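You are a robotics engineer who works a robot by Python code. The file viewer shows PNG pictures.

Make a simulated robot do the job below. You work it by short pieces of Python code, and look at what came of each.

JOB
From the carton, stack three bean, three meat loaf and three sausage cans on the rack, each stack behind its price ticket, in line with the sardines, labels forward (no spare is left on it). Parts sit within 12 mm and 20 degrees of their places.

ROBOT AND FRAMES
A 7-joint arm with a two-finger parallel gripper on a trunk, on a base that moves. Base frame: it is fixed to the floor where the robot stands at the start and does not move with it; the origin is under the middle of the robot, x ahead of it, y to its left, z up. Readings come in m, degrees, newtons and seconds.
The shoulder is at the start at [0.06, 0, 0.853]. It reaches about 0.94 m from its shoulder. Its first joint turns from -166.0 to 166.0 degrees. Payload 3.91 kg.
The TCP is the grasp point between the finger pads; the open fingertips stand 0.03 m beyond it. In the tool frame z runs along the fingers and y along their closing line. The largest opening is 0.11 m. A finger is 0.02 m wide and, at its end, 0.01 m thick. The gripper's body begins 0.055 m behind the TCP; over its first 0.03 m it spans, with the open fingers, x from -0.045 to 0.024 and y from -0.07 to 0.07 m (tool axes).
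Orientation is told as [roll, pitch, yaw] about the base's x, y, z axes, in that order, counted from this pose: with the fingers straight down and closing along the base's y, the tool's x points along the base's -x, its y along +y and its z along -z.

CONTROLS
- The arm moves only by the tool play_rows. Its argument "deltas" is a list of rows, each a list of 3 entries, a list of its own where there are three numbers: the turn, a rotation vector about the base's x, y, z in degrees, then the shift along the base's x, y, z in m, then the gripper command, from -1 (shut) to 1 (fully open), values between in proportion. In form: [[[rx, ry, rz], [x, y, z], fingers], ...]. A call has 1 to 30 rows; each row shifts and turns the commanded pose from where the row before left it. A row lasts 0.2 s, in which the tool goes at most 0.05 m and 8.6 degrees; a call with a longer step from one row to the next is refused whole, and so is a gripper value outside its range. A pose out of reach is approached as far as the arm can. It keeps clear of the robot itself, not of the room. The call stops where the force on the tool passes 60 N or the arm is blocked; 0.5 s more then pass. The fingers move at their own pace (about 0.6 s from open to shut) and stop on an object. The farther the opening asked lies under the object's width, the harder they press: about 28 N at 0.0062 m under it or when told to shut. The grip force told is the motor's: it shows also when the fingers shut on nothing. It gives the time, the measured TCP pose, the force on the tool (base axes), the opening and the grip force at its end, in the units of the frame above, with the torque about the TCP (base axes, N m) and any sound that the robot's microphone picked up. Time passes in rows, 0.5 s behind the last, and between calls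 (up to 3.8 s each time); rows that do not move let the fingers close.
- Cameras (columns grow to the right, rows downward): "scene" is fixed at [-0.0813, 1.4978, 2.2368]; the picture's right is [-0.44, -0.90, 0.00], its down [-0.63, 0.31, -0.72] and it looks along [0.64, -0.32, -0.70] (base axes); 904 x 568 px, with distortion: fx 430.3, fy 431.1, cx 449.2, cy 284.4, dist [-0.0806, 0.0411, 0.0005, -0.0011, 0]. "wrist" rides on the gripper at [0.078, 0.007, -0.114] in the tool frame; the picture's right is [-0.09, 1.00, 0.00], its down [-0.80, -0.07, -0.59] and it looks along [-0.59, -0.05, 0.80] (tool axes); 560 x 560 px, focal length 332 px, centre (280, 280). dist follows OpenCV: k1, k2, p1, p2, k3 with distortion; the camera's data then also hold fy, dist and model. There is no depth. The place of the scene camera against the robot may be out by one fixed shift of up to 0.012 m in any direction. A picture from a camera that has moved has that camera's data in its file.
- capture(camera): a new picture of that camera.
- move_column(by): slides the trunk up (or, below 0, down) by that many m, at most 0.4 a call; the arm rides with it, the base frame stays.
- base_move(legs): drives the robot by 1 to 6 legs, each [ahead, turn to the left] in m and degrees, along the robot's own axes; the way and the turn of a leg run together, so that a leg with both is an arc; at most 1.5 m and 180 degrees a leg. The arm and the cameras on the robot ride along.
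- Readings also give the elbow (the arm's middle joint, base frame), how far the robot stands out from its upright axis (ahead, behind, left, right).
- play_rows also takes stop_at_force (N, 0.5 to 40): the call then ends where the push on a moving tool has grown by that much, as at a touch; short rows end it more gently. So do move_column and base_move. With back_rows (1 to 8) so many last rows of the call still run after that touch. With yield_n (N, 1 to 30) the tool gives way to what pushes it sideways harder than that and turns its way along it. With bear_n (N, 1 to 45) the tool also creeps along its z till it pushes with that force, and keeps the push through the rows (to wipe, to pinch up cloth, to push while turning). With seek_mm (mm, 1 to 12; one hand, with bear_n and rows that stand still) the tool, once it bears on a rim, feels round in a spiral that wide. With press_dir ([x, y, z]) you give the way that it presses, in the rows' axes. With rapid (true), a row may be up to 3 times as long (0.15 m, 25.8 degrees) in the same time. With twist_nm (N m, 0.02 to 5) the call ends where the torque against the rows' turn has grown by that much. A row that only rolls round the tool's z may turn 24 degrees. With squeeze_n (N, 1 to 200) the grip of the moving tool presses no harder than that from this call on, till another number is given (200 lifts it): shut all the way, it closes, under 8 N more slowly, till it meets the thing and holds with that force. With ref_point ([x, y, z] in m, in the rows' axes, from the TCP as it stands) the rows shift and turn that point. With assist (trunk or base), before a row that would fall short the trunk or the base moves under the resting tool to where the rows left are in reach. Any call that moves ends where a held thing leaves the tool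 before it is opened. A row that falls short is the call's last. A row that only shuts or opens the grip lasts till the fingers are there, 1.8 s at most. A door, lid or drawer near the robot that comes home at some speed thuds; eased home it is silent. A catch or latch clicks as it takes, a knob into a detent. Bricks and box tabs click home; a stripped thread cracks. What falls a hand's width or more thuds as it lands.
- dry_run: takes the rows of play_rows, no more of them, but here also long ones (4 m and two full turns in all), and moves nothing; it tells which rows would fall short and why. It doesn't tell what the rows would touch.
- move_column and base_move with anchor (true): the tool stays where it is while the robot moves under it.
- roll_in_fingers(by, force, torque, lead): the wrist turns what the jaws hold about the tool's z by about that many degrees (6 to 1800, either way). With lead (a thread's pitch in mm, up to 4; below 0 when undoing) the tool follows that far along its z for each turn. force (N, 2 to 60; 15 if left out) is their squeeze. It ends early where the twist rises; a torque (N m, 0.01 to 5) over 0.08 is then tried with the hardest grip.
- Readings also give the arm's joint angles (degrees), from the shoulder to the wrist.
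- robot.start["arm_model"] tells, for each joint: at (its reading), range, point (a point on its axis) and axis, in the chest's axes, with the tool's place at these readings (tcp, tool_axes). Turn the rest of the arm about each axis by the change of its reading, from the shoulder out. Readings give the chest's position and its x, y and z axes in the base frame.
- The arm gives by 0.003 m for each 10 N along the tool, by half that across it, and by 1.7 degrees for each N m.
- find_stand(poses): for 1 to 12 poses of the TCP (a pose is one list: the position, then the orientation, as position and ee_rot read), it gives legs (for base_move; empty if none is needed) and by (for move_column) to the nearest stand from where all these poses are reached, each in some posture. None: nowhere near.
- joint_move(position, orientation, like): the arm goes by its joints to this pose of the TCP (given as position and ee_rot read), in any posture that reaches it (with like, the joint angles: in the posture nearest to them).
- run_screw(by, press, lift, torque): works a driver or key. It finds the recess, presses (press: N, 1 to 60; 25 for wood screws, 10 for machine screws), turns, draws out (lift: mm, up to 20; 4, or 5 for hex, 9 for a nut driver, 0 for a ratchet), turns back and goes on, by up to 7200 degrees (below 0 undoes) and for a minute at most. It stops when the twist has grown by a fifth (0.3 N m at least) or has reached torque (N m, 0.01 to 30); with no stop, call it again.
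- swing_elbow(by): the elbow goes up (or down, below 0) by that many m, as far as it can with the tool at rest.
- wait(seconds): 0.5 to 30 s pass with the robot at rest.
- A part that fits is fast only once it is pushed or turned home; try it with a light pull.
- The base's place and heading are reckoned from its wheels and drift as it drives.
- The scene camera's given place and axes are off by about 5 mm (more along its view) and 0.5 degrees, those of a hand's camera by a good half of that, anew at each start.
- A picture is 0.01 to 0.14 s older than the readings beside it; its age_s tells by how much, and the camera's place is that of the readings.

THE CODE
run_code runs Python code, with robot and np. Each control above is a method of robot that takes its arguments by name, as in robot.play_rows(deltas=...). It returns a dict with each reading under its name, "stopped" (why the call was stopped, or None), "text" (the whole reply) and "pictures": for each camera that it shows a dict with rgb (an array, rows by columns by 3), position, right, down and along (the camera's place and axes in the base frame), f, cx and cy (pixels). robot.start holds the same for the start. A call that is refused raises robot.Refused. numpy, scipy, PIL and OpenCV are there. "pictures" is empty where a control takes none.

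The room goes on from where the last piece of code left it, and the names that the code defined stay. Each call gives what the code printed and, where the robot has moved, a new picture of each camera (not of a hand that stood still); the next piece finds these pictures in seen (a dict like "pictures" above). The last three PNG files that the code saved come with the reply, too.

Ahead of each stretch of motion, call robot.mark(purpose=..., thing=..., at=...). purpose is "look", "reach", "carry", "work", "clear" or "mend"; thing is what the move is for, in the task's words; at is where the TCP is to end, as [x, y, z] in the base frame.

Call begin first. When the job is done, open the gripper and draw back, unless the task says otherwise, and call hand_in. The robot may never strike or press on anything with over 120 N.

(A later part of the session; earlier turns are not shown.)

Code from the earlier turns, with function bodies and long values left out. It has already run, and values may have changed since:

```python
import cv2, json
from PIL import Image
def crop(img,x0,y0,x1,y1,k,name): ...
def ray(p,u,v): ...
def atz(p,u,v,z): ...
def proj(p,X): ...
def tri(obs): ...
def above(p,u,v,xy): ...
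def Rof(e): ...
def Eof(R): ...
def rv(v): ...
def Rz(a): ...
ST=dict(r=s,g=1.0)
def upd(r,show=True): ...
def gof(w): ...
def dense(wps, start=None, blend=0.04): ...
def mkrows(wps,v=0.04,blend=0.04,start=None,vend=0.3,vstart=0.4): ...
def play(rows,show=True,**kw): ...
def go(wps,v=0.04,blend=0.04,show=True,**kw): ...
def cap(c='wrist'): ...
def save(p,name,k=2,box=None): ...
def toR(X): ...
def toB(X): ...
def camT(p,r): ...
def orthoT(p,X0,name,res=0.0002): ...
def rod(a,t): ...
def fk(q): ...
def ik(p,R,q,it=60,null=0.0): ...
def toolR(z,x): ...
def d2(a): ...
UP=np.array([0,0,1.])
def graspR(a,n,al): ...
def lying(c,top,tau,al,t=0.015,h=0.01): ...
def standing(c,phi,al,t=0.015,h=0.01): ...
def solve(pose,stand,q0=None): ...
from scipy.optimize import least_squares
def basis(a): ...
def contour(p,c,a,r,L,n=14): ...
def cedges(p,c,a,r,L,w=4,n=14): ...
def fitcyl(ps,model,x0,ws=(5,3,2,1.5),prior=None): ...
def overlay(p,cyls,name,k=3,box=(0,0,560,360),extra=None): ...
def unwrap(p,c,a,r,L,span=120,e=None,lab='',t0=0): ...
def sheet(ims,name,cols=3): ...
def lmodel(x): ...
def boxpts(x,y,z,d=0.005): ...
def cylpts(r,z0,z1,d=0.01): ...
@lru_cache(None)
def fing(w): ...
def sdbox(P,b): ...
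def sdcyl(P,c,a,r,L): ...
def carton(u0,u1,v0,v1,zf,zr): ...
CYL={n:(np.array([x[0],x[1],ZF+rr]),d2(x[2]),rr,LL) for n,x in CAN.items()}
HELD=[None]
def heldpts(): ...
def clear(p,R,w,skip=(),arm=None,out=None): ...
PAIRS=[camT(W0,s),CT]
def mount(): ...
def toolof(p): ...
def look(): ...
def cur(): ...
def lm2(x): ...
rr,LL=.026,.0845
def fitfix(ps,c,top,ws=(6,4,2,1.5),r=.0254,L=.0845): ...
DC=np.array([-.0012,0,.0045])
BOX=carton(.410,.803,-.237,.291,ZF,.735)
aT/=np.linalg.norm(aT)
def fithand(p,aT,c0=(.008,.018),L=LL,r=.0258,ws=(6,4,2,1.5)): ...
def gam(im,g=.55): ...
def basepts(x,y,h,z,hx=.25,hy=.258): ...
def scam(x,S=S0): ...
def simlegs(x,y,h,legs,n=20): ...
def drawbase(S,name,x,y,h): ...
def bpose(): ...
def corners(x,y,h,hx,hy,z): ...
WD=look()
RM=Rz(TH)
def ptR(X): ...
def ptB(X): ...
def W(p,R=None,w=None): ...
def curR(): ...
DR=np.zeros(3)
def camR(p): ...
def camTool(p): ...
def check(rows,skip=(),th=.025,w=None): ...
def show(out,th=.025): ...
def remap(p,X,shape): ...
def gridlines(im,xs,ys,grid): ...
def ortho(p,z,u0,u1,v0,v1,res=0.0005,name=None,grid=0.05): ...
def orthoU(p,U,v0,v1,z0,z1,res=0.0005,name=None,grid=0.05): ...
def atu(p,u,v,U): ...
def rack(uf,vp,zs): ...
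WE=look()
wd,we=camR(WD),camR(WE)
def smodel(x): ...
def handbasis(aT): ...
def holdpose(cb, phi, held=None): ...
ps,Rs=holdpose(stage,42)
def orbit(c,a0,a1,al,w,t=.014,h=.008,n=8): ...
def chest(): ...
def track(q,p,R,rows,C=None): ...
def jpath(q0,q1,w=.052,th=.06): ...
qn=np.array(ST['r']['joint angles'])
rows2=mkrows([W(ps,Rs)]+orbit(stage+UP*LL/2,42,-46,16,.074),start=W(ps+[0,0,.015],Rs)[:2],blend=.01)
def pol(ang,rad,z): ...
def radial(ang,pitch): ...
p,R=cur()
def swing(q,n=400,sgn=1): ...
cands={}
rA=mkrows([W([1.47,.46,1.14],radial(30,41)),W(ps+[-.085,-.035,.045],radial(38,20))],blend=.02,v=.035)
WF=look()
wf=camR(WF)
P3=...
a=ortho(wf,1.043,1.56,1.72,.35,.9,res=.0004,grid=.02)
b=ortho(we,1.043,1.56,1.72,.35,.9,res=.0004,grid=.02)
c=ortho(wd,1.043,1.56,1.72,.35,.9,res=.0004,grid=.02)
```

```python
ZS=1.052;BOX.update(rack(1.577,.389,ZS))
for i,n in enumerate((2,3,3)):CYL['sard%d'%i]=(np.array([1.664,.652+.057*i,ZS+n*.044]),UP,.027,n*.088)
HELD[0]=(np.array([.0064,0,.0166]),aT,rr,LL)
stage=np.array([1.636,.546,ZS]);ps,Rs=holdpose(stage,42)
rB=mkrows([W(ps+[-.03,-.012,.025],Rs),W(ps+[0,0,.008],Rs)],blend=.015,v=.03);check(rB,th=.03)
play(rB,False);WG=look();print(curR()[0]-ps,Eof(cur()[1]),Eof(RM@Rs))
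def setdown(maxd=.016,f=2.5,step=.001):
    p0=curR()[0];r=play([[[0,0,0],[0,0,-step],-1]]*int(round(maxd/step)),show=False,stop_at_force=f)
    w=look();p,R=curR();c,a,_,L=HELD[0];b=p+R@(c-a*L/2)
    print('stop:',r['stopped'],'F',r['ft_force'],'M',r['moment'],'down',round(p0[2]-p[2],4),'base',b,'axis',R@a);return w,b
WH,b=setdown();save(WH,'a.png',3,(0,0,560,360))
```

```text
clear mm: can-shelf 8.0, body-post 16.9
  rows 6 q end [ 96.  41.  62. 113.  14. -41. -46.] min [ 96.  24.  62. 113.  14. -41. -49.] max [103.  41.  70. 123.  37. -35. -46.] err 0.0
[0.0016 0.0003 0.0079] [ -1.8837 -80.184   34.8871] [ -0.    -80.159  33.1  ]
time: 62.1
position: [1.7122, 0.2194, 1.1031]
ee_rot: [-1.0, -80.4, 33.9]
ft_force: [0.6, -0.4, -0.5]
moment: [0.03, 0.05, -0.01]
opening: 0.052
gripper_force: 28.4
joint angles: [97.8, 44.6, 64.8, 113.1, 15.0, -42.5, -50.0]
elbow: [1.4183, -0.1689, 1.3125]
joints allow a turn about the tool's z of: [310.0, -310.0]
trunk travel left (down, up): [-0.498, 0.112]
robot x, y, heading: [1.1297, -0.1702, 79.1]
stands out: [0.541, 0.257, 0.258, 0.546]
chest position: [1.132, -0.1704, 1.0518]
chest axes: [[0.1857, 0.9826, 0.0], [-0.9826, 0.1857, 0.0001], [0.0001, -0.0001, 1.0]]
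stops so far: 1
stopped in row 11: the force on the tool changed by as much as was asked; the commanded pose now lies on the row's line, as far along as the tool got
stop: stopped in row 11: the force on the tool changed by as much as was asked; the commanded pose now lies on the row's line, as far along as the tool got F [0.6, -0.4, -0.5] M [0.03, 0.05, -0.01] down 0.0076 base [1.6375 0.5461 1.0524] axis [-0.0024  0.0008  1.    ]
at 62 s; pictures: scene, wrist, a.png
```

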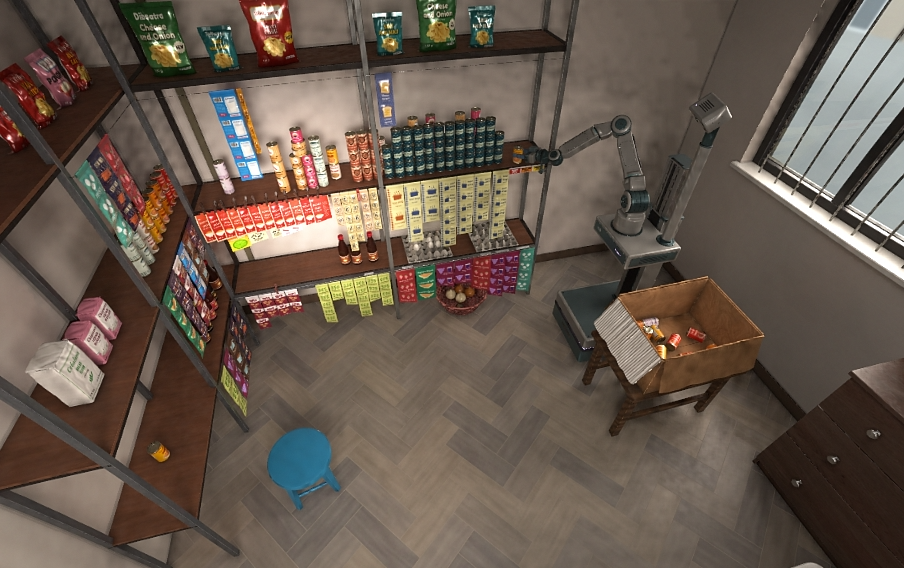

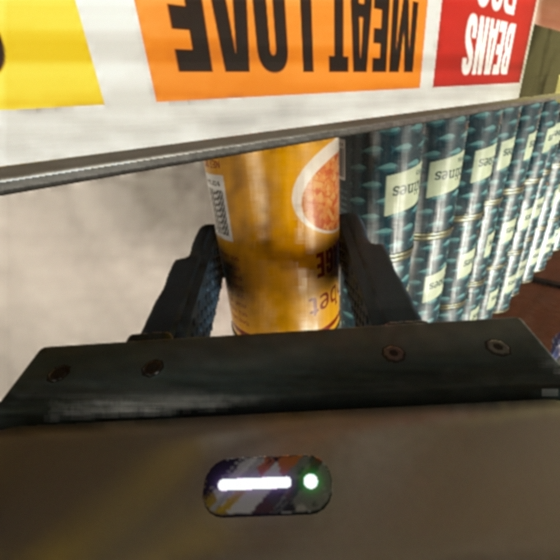

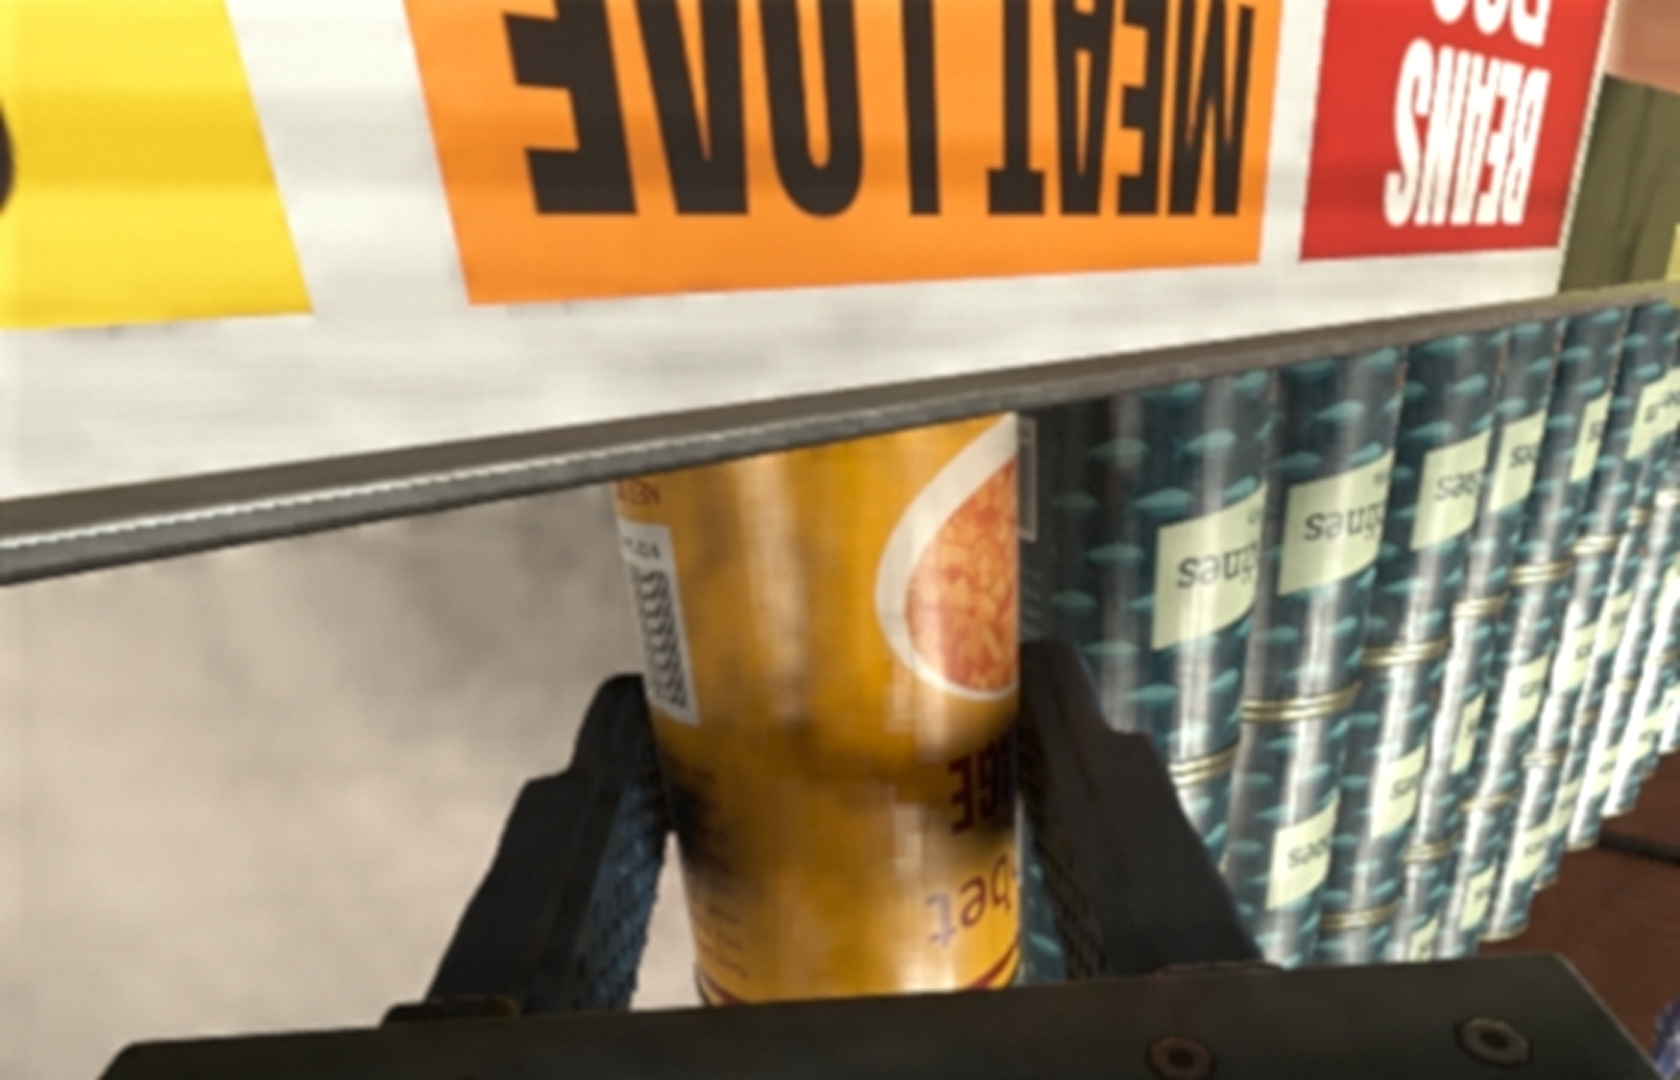

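```python
stage=b.copy();stage[2]=ZS;cc=stage+UP*LL/2
CYL['stg']=(cc,UP,rr,LL);heldS2=HELD[0];HELD[0]=None
ST['g']=gof(.074)
wps=[W(*standing(cc,a,al,.014,.008),.074) for a,al in zip(np.linspace(42,-46,9)[1:],np.linspace(10,17,9)[1:])]
rO=[[[0,0,0],[0,0,0],gof(.074)]]+mkrows(wps,blend=.01,v=.04);check(rO,th=.03)
t=robot.dry_run(deltas=rO)['text'];print(t)
if t.startswith('every'):
    robot.mark(purpose="reach",thing="sausage can (new grip for the label)",at=wps[-1][0].tolist())
    play(rO);WI=look();save(WI,'a.png',3,(0,0,560,360))
```

```text
clear mm: body-sard0 5.5, cam-strips 6.4, fing-stg 10.9, fing-sard0 14.2, body-post 17.8, cam-shelf 18.2
  rows 16 q end [  43.   61.   31.   46.   85. -109.  -70.] min [  43.   39.   31.   46.   15. -109.  -70.] max [ 98.  61.  64. 113.  85. -42. -49.] err 0.0
every row is in reach
{'stopped': None, 'time': 66.0, 'position': [1.7159, 0.2427, 1.106], 'ee_rot': [0.2, -73.1, -55.2], 'ft_force': [0.0, -0.4, -1.0], 'moment': [-0.03, 0.01, 0.0], 'opening': 0.0741, 'gripper_force': 0.1, 'joint angles': [43.7, 61.4, 34.2, 46.9, 82.8, -109.9, -70.3], 'elbow': [1.415, 0.1096, 1.2036]}
at 66 s; pictures: scene, wrist, a.png
```

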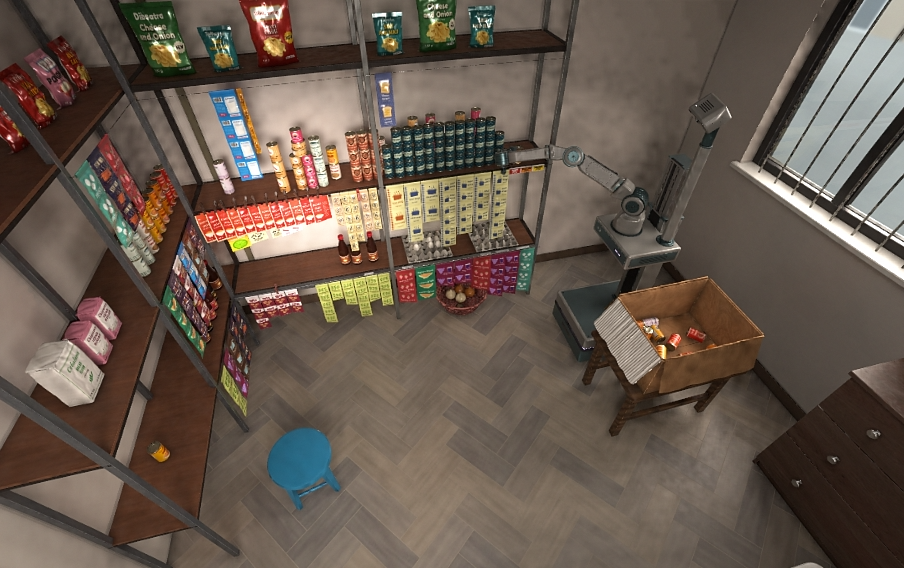

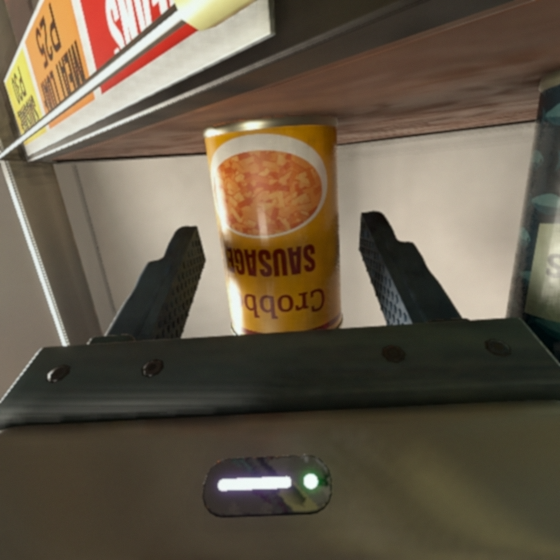

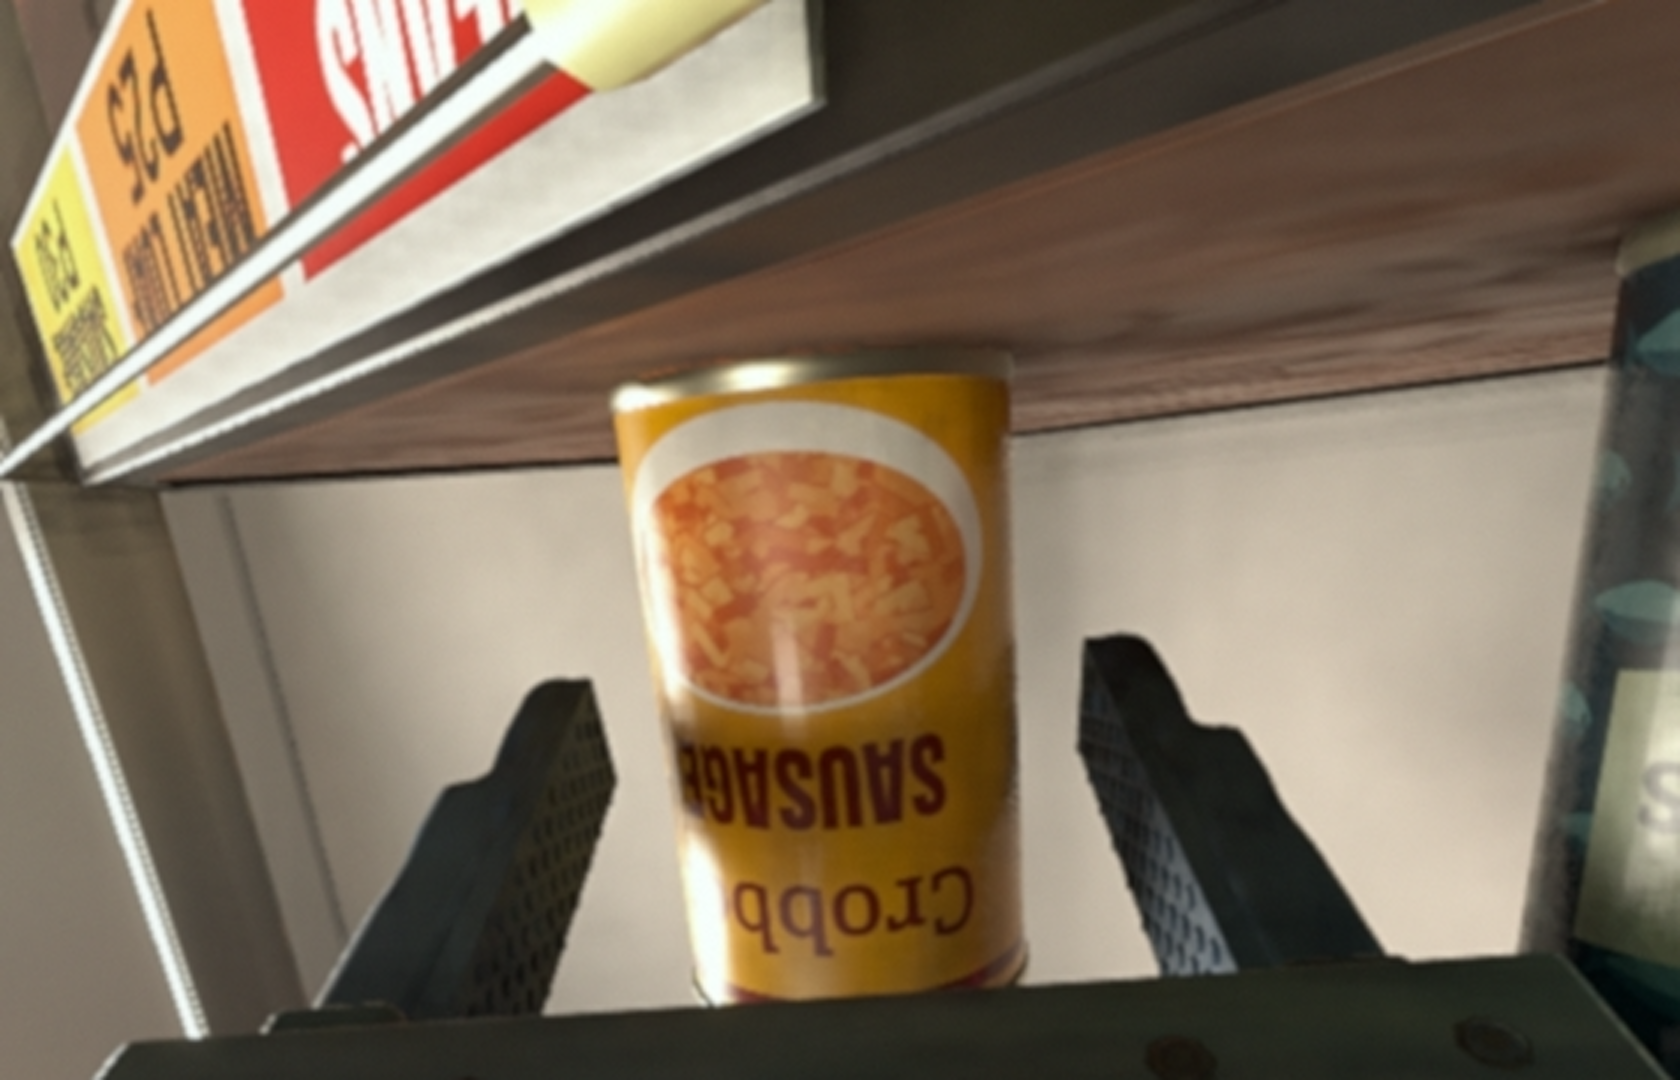

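```python
OBS=[]  # (view,name,u,v)
def addobs(V,d,k=3,o=(0,0)):
    for n,(a,b) in d.items():OBS.append((V,n,o[0]+a/k,o[1]+b/k))
addobs(WH,dict(yTL=(313,312),oTR=(470,303),oTL=(1258,262),rTR=(1300,259),rTL=(1557,246),s1a=(1157,530),s1b=(1153,650),s2a=(1293,485),s2b=(1279,596),s3a=(1431,453),s3b=(1410,550)))
addobs(WI,dict(cTL=(812,103),rTR=(306,279),oTL=(283,298),oTR=(150,383),yTL=(137,392),oBR=(77,127),yBL=(68,148),cBR=(14,243)))
addobs(WE,dict(yBR=(525,8),yBL=(808,58),oBR=(835,65),oBL=(1058,108),rBR=(1077,110),rBL=(1260,143),cTL=(1271,281),cTR=(528,191)))
addobs(WE,dict(s1a=(322,395),s1b=(330,604),s2a=(643,402),s2b=(650,594),s3a=(1003,401),s3b=(1006,584)),9,(355,110))
addobs(WF,dict(rBL=(1117,22),cTL=(1130,237),s2a=(1104,455),s2b=(1107,538),s3a=(1232,458),s3b=(1233,525)))
addobs(WD,dict(rBR=(181,355),rBL=(357,395),oBL=(160,349),cTL=(378,491)))
addobs(WD,dict(s1a=(315,405),s1b=(341,588),s2a=(645,420),s2b=(669,586),s3a=(979,420),s3b=(999,578)),10,(85,160))
def tkpts(x):
    u0,v0,yaw,pitch,wd_,zt,zb,mg,zt2,zb2=x;d=d2(90+yaw);o=np.array([u0,v0,0]);P={}
    for i,c in enumerate('yor'):
        for lr,sg in(('L',1),('R',-1)):
            for tb,z in(('T',zt),('B',zb)):P[c+tb+lr]=o+d*((i-1)*pitch+sg*wd_/2)+UP*z
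    for lr,sg in(('L',1),('R',-1)):
        for tb,z in(('T',zt2),('B',zb2)):P['c'+tb+lr]=o+d*sg*(pitch+wd_/2+mg)+UP*z
    return P
DC0=np.array([-.0012,0,.0045]);free=['s1a','s1b','s2a','s2b','s3a','s3b']
VS=[WD,WE,WF,WH,WI]
def bares(x,sp=.0004,sr=.08):
    global DC,DR
    DC=x[:3];DR=x[3:6];P=tkpts(x[6:16]);P.update({n:x[16+3*i:19+3*i] for i,n in enumerate(free)});e=x[34:].reshape(-1,6)
    cams={}
    for V,ee in zip(VS,e):
        q=camR(V);q['position']=q['position']+ee[:3]
        for k in('right','down','along'):q[k]=rv(ee[3:])@q[k]
        cams[id(V)]=q
    r=[(proj(cams[id(V)],P[n])[0]-[u,v])/.5 for V,n,u,v in OBS]
    return np.r_[np.concatenate(r),(DC-DC0)/.0012,DR/.3,(e/[sp,sp,sp,sr,sr,sr]).ravel()]
x0=np.r_[DC0,0,0,0,1.58,.513,0,.07,.063,1.043,1.012,.003,1.05,1.009,1.645,.63,1.083,1.645,.63,1.109,1.642,.685,1.083,1.642,.685,1.109,1.64,.746,1.083,1.64,.746,1.109,np.zeros(30)]
sol=least_squares(bares,x0,x_scale='jac',loss='soft_l1');x=sol.x;res=bares(x)
print('DC',DC,'DR',DR,'\nticket',x[6:16],'\n',x[16:34].reshape(-1,3),'\n',x[34:].reshape(-1,6),'rms',np.sqrt(np.mean(res[:2*len(OBS)]**2))*.5)
print([(n,(res[2*i:2*i+2]*.5).round(1)) for i,(V,n,u,v) in enumerate(OBS) if np.abs(res[2*i:2*i+2]).max()>2])
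print(np.array([c['position'] for c in PAIRS]).std(0),mount()[0])
```

```text
DC [-0.0009 -0.0002  0.0028] DR [-0.1284 -0.0156 -0.084 ] 
ticket [ 1.5748  0.51   -0.7811  0.0699  0.0637  1.0447  1.0143  0.0037  1.0502  1.0124] 
 [[1.6428 0.6357 1.0857]
 [1.6426 0.6362 1.1101]
 [1.6427 0.6881 1.0854]
 [1.6428 0.6886 1.11  ]
 [1.6363 0.7455 1.0859]
 [1.6378 0.7478 1.11  ]] 
 [[ 0.     -0.0001  0.0002  0.0314 -0.1142 -0.0116]
 [-0.0002  0.0002 -0.0004 -0.0181  0.0715  0.1031]
 [ 0.0002  0.0001  0.0004  0.0175 -0.0181 -0.0206]
 [-0.     -0.0002  0.0001  0.0318 -0.014   0.0005]
 [-0.      0.     -0.0004  0.0818  0.0232 -0.0134]] rms 0.5092970101420916
[('rTL', array([ 1. , -0.1])), ('oTL', array([ 0.5, -1.2])), ('yTL', array([ 1.4, -0.4])), ('yBL', array([ 0.3, -1.9])), ('s3a', array([ 0.5, -2.8]))]
[0.0011 0.0008 0.0009] [ 0.0774  0.0071 -0.1143]
at 66 s; pictures: none, as the robot has not moved
```

```python
wd,we,wf,wg,wh,wi=[camR(V) for V in(WD,WE,WF,WG,WH,WI)]
TK=x[6:16].copy()
def circ(cx,cy,r,z,n=90):
    t=np.linspace(0,2*np.pi,n);return np.stack([cx+r*np.cos(t),cy+r*np.sin(t),np.full(n,z)],1)
# silhouette tangents: (view,u,v,stack,side)
T_=[(wd,85+195/10,160+500/10,0,1),(wd,85+290/10,160+1250/10,0,1),(wd,85+567/10,160+420/10,0,-1),(wd,85+655/10,160+1080/10,0,-1),(wd,85+882/10,160+440/10,1,-1),(wd,85+1148/10,160+450/10,2,-1),
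 (we,355+157/9,110+600/9,0,1),(we,355+563/9,110+450/9,0,-1),(we,355+889/9,110+450/9,1,-1),(we,1461/3,490/3,2,-1),(we,1538/3,490/3,3,-1),
 (wf,1075/3,480/3,0,-1),(wf,1195/3,470/3,1,-1),(wf,1296/3,470/3,2,-1),(wf,1364/3,470/3,3,-1),
 (wh,1262/3,520/3,0,-1),(wh,1389/3,500/3,1,-1),(wh,1484/3,470/3,2,-1),(wi,1617/3,300/3,0,-1),(wi,1530/3,900/3,0,-1)]
def tres(y):
    o=[]
    for w,u,v,i,sg in T_:
        c,d=ray(w,u,v);d=d[:2]/np.linalg.norm(d[:2]);e=y[1+2*i:3+2*i]-c[:2];o.append((d[0]*e[1]-d[1]*e[0]-sg*y[0])/(np.linalg.norm(e)/332*.6))
    o+=[(y[0]-.026)/.001]+[(y[1+2*i]-y[1])/.004 for i in(1,2,3)]+[(y[2+2*i]-y[2*i]-.056)/.003 for i in(1,2,3)]
    return np.array(o)
so=least_squares(tres,[.026,1.66,.655,1.66,.71,1.66,.767,1.66,.822],x_scale='jac');print(so.x,so.fun.round(1));SARD=so.x
ims=[]
for w in(we,wf,wd):
    im=ortho(w,1.052,1.56,1.70,.55,1.1,res=.0004,grid=.02)
    for i in range(4):
        for u,v,_ in circ(so.x[1+2*i],so.x[2+2*i],so.x[0],0):cv2.circle(im,(int((v-.55)/.0004),int((u-1.56)/.0004)),1,(255,0,255),-1)
    ims.append(im)
Image.fromarray(np.vstack(ims)).save('a.png')
# staged can as seen now
p,R=curR();aN=R.T@UP;print(aN);a2=aN*[1,0,1]/np.linalg.norm(aN*[1,0,1])
cy,e,q=fithand(WI,a2,c0=(.008,.018));print(cy,e,'room',p+R@cy[0],'expected',cc)
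overlay(q,[cy],'b.png',4,(140,90,420,350));sheet([unwrap(q,cy[0],a2,.0255,LL,e=handbasis(a2))],'c.png',1)
```

```text
[0.0156 1.6236 0.6206 1.6433 0.7058 1.6442 0.7648 1.6443 0.8139] [ -4.2  -2.  -20.8 -20.8  -4.7  -2.5   8.5 -11.   -0.4   0.5   0.9 -11.4  -1.9  -1.6   0.4  19.8   3.6   2.7   4.9   1.8 -10.4   4.9   5.1   5.2
   9.7   1.   -2.3]
[-0.9569 -0.0003 -0.2904]
(array([0.0066, 0.0008, 0.0186]), array([-0.9569, -0.    , -0.2904]), 0.0258, 0.0845) 0.09923088557319268 room [1.6371 0.5451 1.0956] expected [1.6375 0.5461 1.0942]
at 66 s; pictures: a.png, b.png, c.png
```

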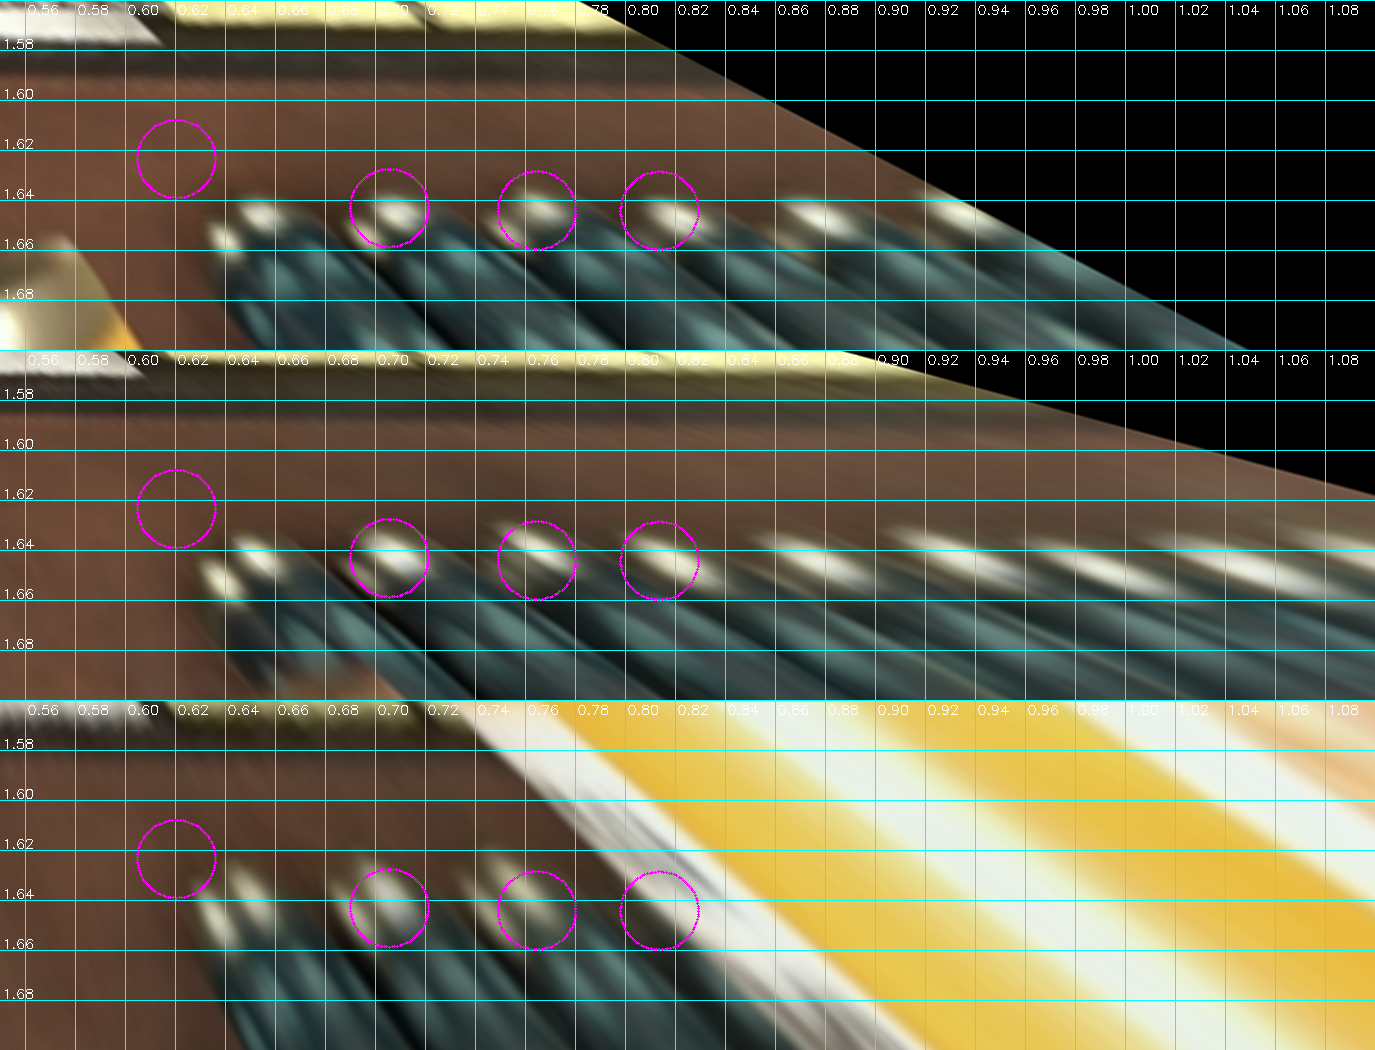

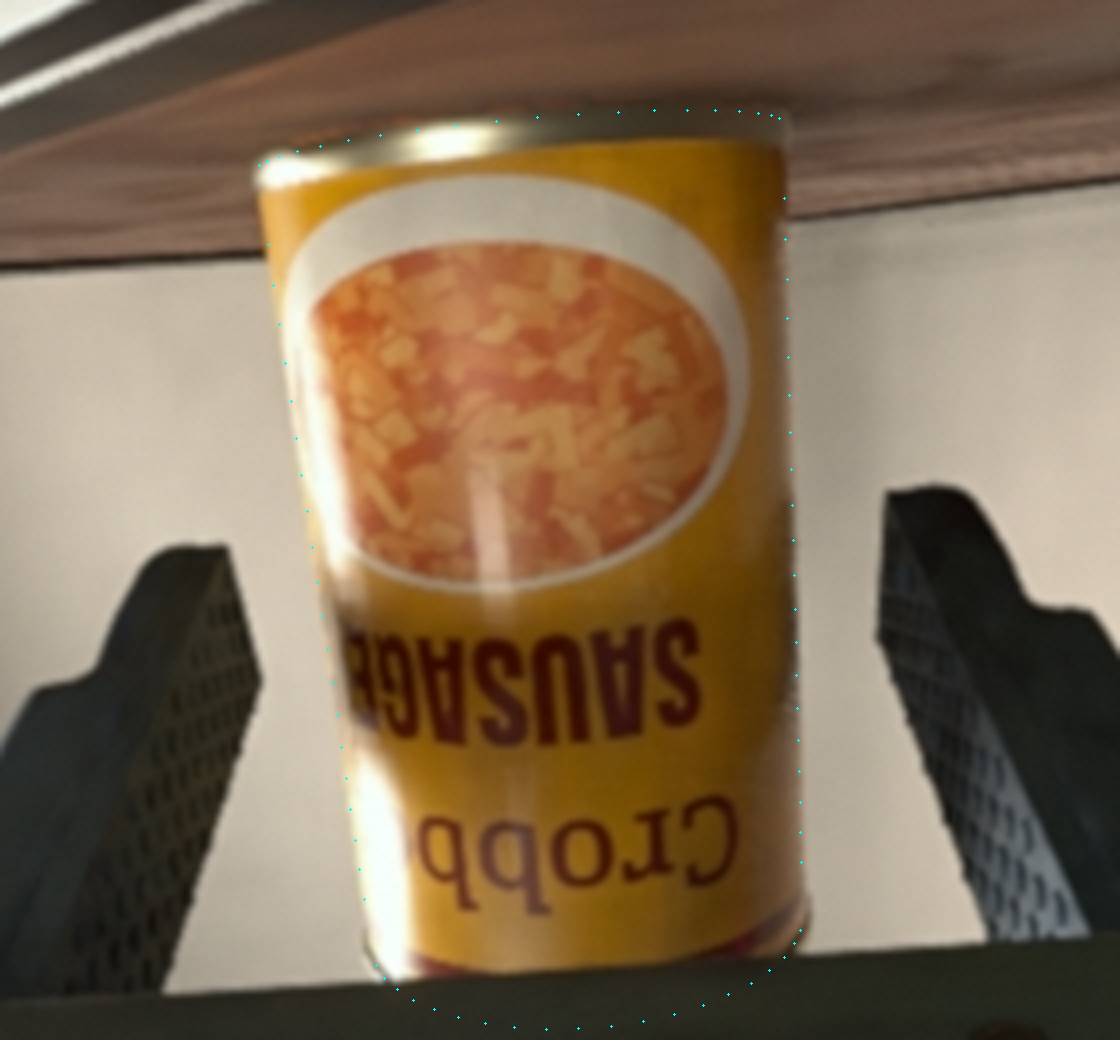

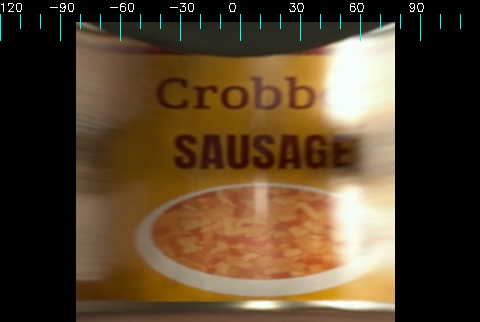

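```python
T_[-1]=T_[-1][:4]+(1,);T_[-2]=T_[-2][:4]+(1,)
so=least_squares(tres,[.026,1.66,.655,1.66,.71,1.66,.767,1.66,.822],x_scale='jac');print(so.x,so.fun.round(1));SARD=so.x
ims=[]
for w in(we,wf,wd):
    im=ortho(w,1.052,1.56,1.70,.55,1.1,res=.0004,grid=.02)
    for i in range(4):
        for u,v,_ in circ(so.x[1+2*i],so.x[2+2*i],so.x[0],0):cv2.circle(im,(int((v-.55)/.0004),int((u-1.56)/.0004)),1,(255,0,255),-1)
    ims.append(im)
Image.fromarray(np.vstack(ims)).save('a.png')
r=play([[[0,0,0],[0,0,0],-1]]);WJ=look()
p,R=curR();aN=R.T@UP;aT=aN*[1,0,1]/np.linalg.norm(aN*[1,0,1])
cy,e,q=fithand(WJ,aT,c0=(.007,.018));print(cy,e,'room',p+R@cy[0],'expected',cc)
```

```text
[0.0256 1.6596 0.6545 1.6578 0.7102 1.6567 0.7662 1.6604 0.8208] [-1.7  0.6 -0.9 -0.9 -0.4 -0.1 -0.1  1.1  1.6  1.3  1.2 -1.  -0.9 -1.6 -0.9  1.2 -0.1  0.4  1.7 -1.3 -0.4 -0.4 -0.7  0.2 -0.1 -0.  -0.5]
{'stopped': None, 'time': 67.1, 'position': [1.7161, 0.2431, 1.1056], 'ee_rot': [0.2, -73.1, -55.2], 'ft_force': [-0.3, 0.1, 0.3], 'moment': [0.0, 0.0, 0.01], 'opening': 0.0521, 'gripper_force': 27.3, 'joint angles': [43.7, 61.5, 34.2, 46.8, 82.7, -109.9, -70.4], 'elbow': [1.415, 0.1096, 1.2036]}
(array([0.0062, 0.0003, 0.0183]), array([-0.9571, -0.    , -0.2898]), 0.0258, 0.0845) 0.209397173990508 room [1.6368 0.5453 1.0957] expected [1.6375 0.5461 1.0942]
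at 67 s; pictures: scene, wrist, a.png
```

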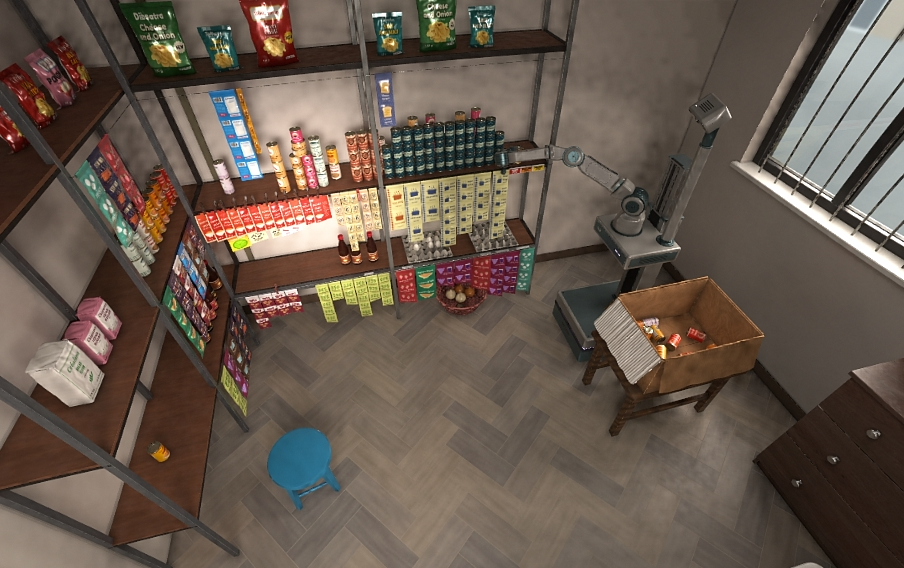

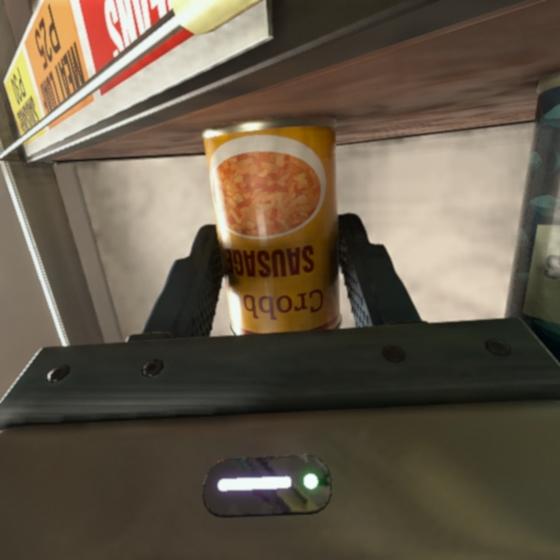

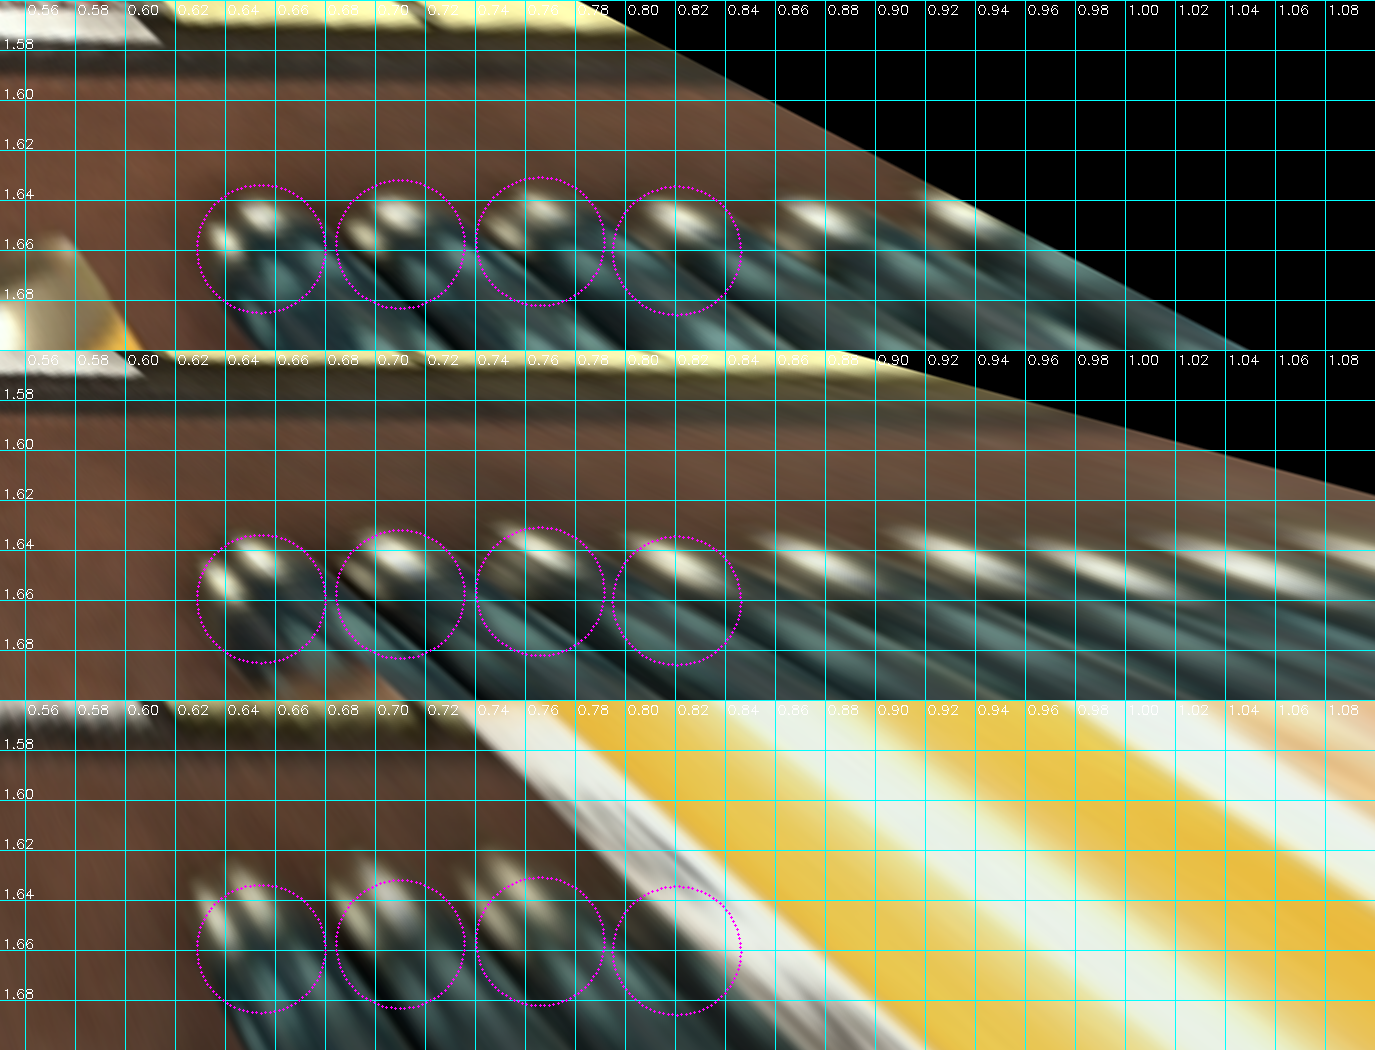

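```python
for i,n in enumerate((2,3,3)):CYL['sard%d'%i]=(np.array([SARD[1+2*i],SARD[2+2*i],ZS+n*.044]),UP,.026,n*.088)
BOX.update(rack(1.574,.388,ZS));BOX['post']=[(1.574,1.606),(.358,.388),(0,2)]
del CYL['stg']
c=R.T@(np.array([1.6371,.5455,1.0946])-p);print(c);HELD[0]=(c*[1,0,1],aT,rr,LL)
TGT=dict(S=np.array([1.6555,.4378]),M=np.array([1.6562,.509]),B=np.array([1.657,.5812]))
py,Ry=holdpose(np.r_[TGT['S'],ZS],-14)
rP=mkrows([W(p+[0,-.003,.014]),W((p+py)/2+[-.008,.004,.016],rv([0,0,20])@R),W(py+[0,0,.008],Ry)],blend=.012,v=.03);check(rP,th=.03)
t=robot.dry_run(deltas=rP)['text'];print(t)
robot.mark(purpose="carry",thing="sausage can",at=ptB(py).tolist())
play(rP,False);WK=look();print(curR()[0]-py,ST['r']['ft_force'],ST['r']['joint angles']);save(WK,'a.png',3,(0,0,560,360))
```

```text
[0.0073 0.0006 0.0186]
  clear mm: body-sard0 6.7, can-shelf 6.8, body-post 6.8, cam-strips 9.3, cam-shelf 18.7, fing-post 19.8, fing-sard0 28.3
  rows 9 q end [ 64.  31.  31. 103.  77. -71. -55.] min [  44.   31.   31.   48.   77. -110.  -70.] max [ 64.  60.  34. 103.  86. -71. -55.] err 0.0
every row is in reach
[ 0.0011 -0.      0.0082] [0.3, -0.9, -1.2] [66.2, 31.5, 34.1, 102.8, 75.9, -71.5, -55.1]
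at 69 s; pictures: scene, wrist, a.png
```

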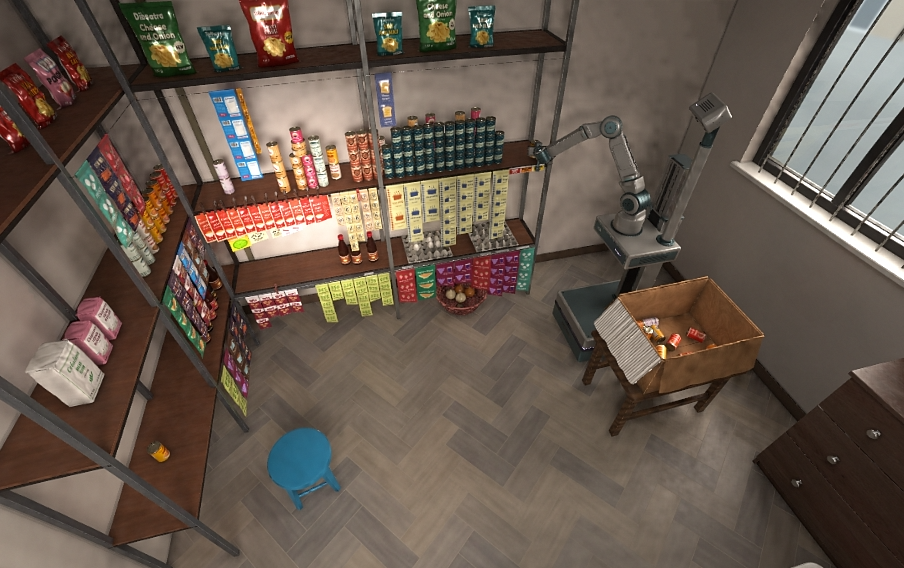

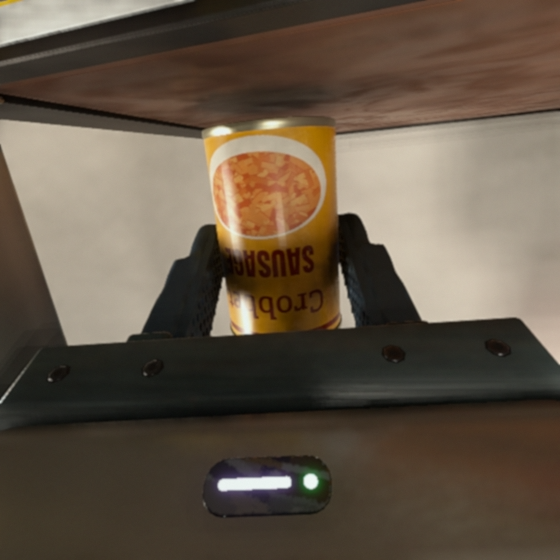

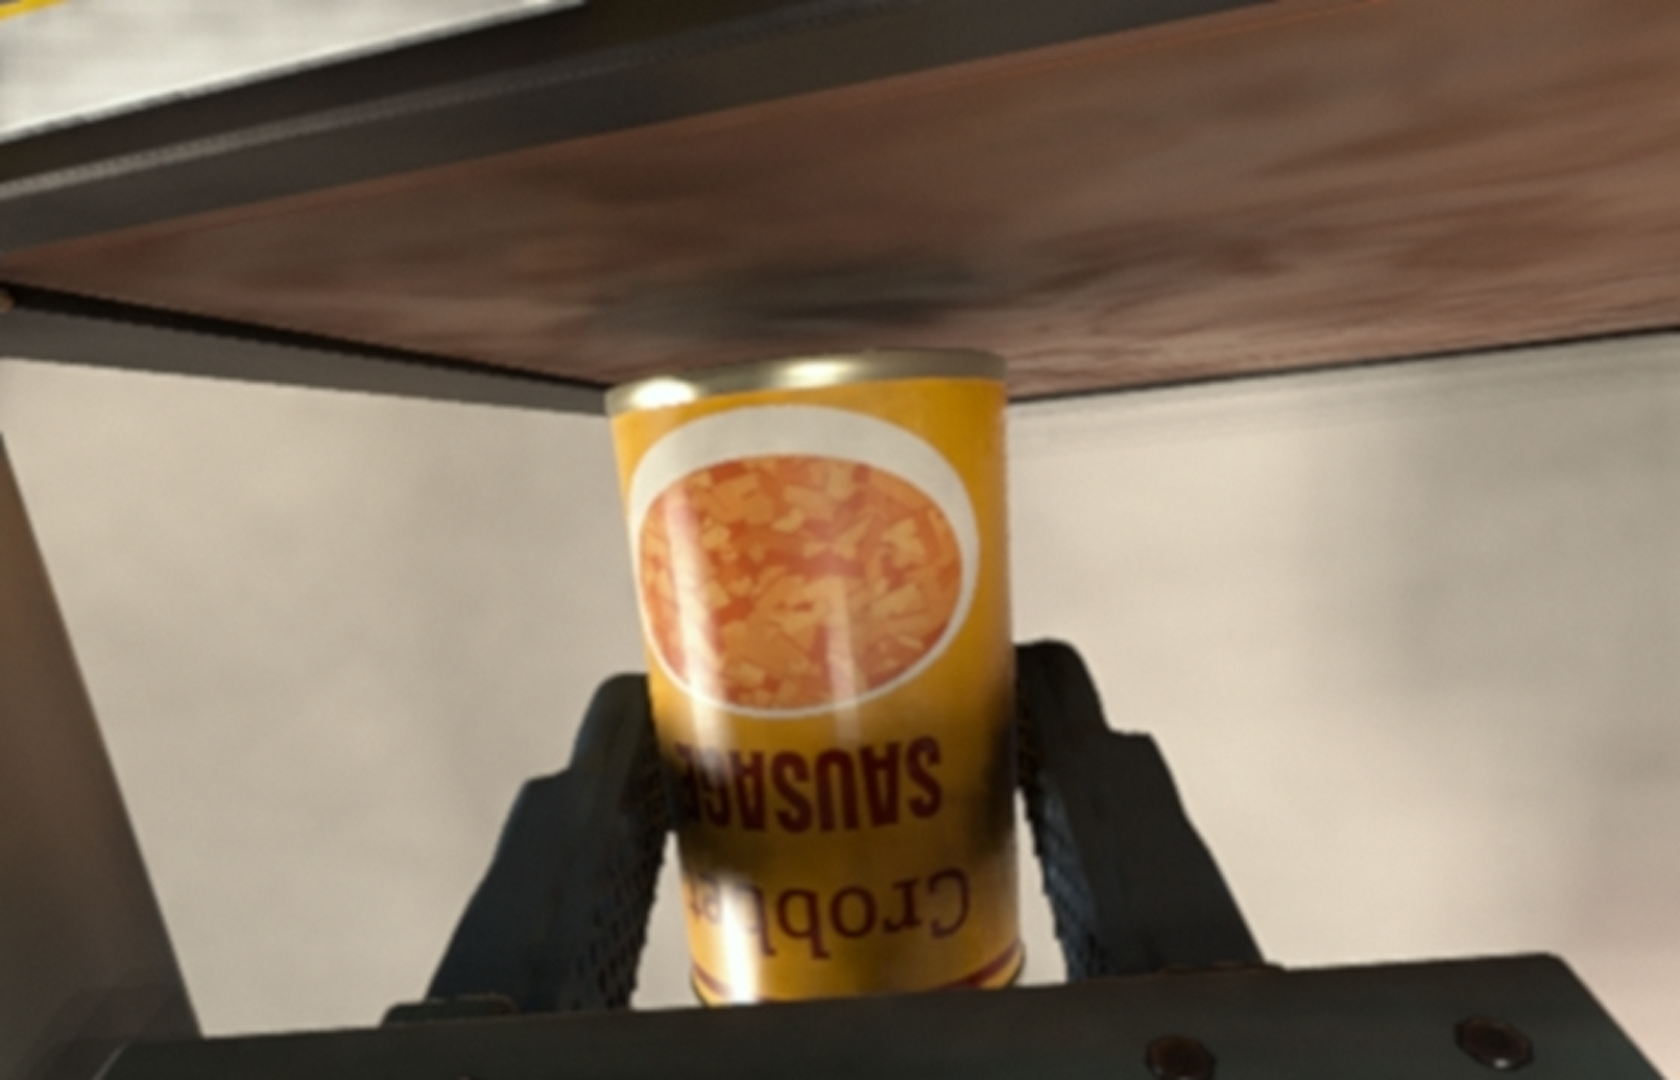

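```python
def play(rows,show=True,**kw):
    n=int(np.ceil(len(rows)/30));m=int(np.ceil(len(rows)/n))
    for i in range(0,len(rows),m):
        r=robot.play_rows(deltas=rows[i:i+m],**kw);ST['g']=rows[i:i+m][-1][2]
        upd(r,show and (i+m>=len(rows) or bool(r['stopped'])))
        if r['stopped']:
            print('STOP:',r['stopped'][:150]);break
    return r
def setdown(target,gap,f=2.5,over=.006):
    # go down to the support; the first rows also take out the remaining sideways error
    p0,R0_=curR();c,a,_,L=HELD[0];b0=p0+R0_@(c-a*L/2);e=np.r_[np.array(target[:2])-b0[:2],0]
    n=max(1,int((gap-.003)/.0025));rows=[[[0,0,0],(toB(e)/n+[0,0,-(gap-.003)/n]).tolist(),-1]]*n+[[[0,0,0],[0,0,-.001],-1]]*int(round((.003+over)/.001))
    r=play(rows,show=False,stop_at_force=f)
    w=look();p,R=curR();b=p+R@(c-a*L/2)
    print('F',r['ft_force'],'M',r['moment'],'down',round(p0[2]-p[2],4),'base',b,'axis',R@a);return w,b
PLACED={}
def release(name,b,w=.064,back=.10,up=.01):
    p,R=curR();L=HELD[0][3];CYL[name]=(b+UP*L/2,UP,rr,L);PLACED[name]=b.copy();HELD[0]=None;ST['g']=gof(w)
    h=R[:,2]*[1,1,0];h/=np.linalg.norm(h);e=p-h*back+UP*up
    rows=[[[0,0,0],[0,0,0],gof(w)]]+mkrows([W(e)],v=.03,vend=.5);out=check(rows,th=.012)
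    robot.mark(purpose="clear",thing=name,at=ptB(e).tolist())
    r=play(rows,False);print('F',r['ft_force'],r['opening'],r['joint angles']);return look()
WL,b=setdown(TGT['S'],.008)
if ST['r'] is not None and abs(b[2]-ZS)<.003:
    WM=release('sausage can 1',b);save(WM,'a.png',3,(0,0,560,360))
```

```text
STOP: stopped in row 8: the force on the tool changed by as much as was asked; the commanded pose now lies on the row's line, as far along as the tool got
F [0.3, -0.3, -0.4] M [0.03, -0.04, 0.04] down 0.0089 base [1.6556 0.4382 1.0513] axis [ 0.002  -0.0017  1.    ]
  clear mm: fing-sausage can 1 5.9, body-post 6.7
  rows 6 q end [ 56.  26.  34. 111.  83. -79. -50.] min [ 56.  26.  33. 103.  75. -79. -54.] max [ 65.  32.  34. 111.  83. -72. -50.] err 0.0
F [0.6, 0.4, -0.6] 0.0642 [59.5, 27.1, 37.8, 110.8, 82.4, -80.3, -50.1]
at 73 s; pictures: scene, wrist, a.png
```

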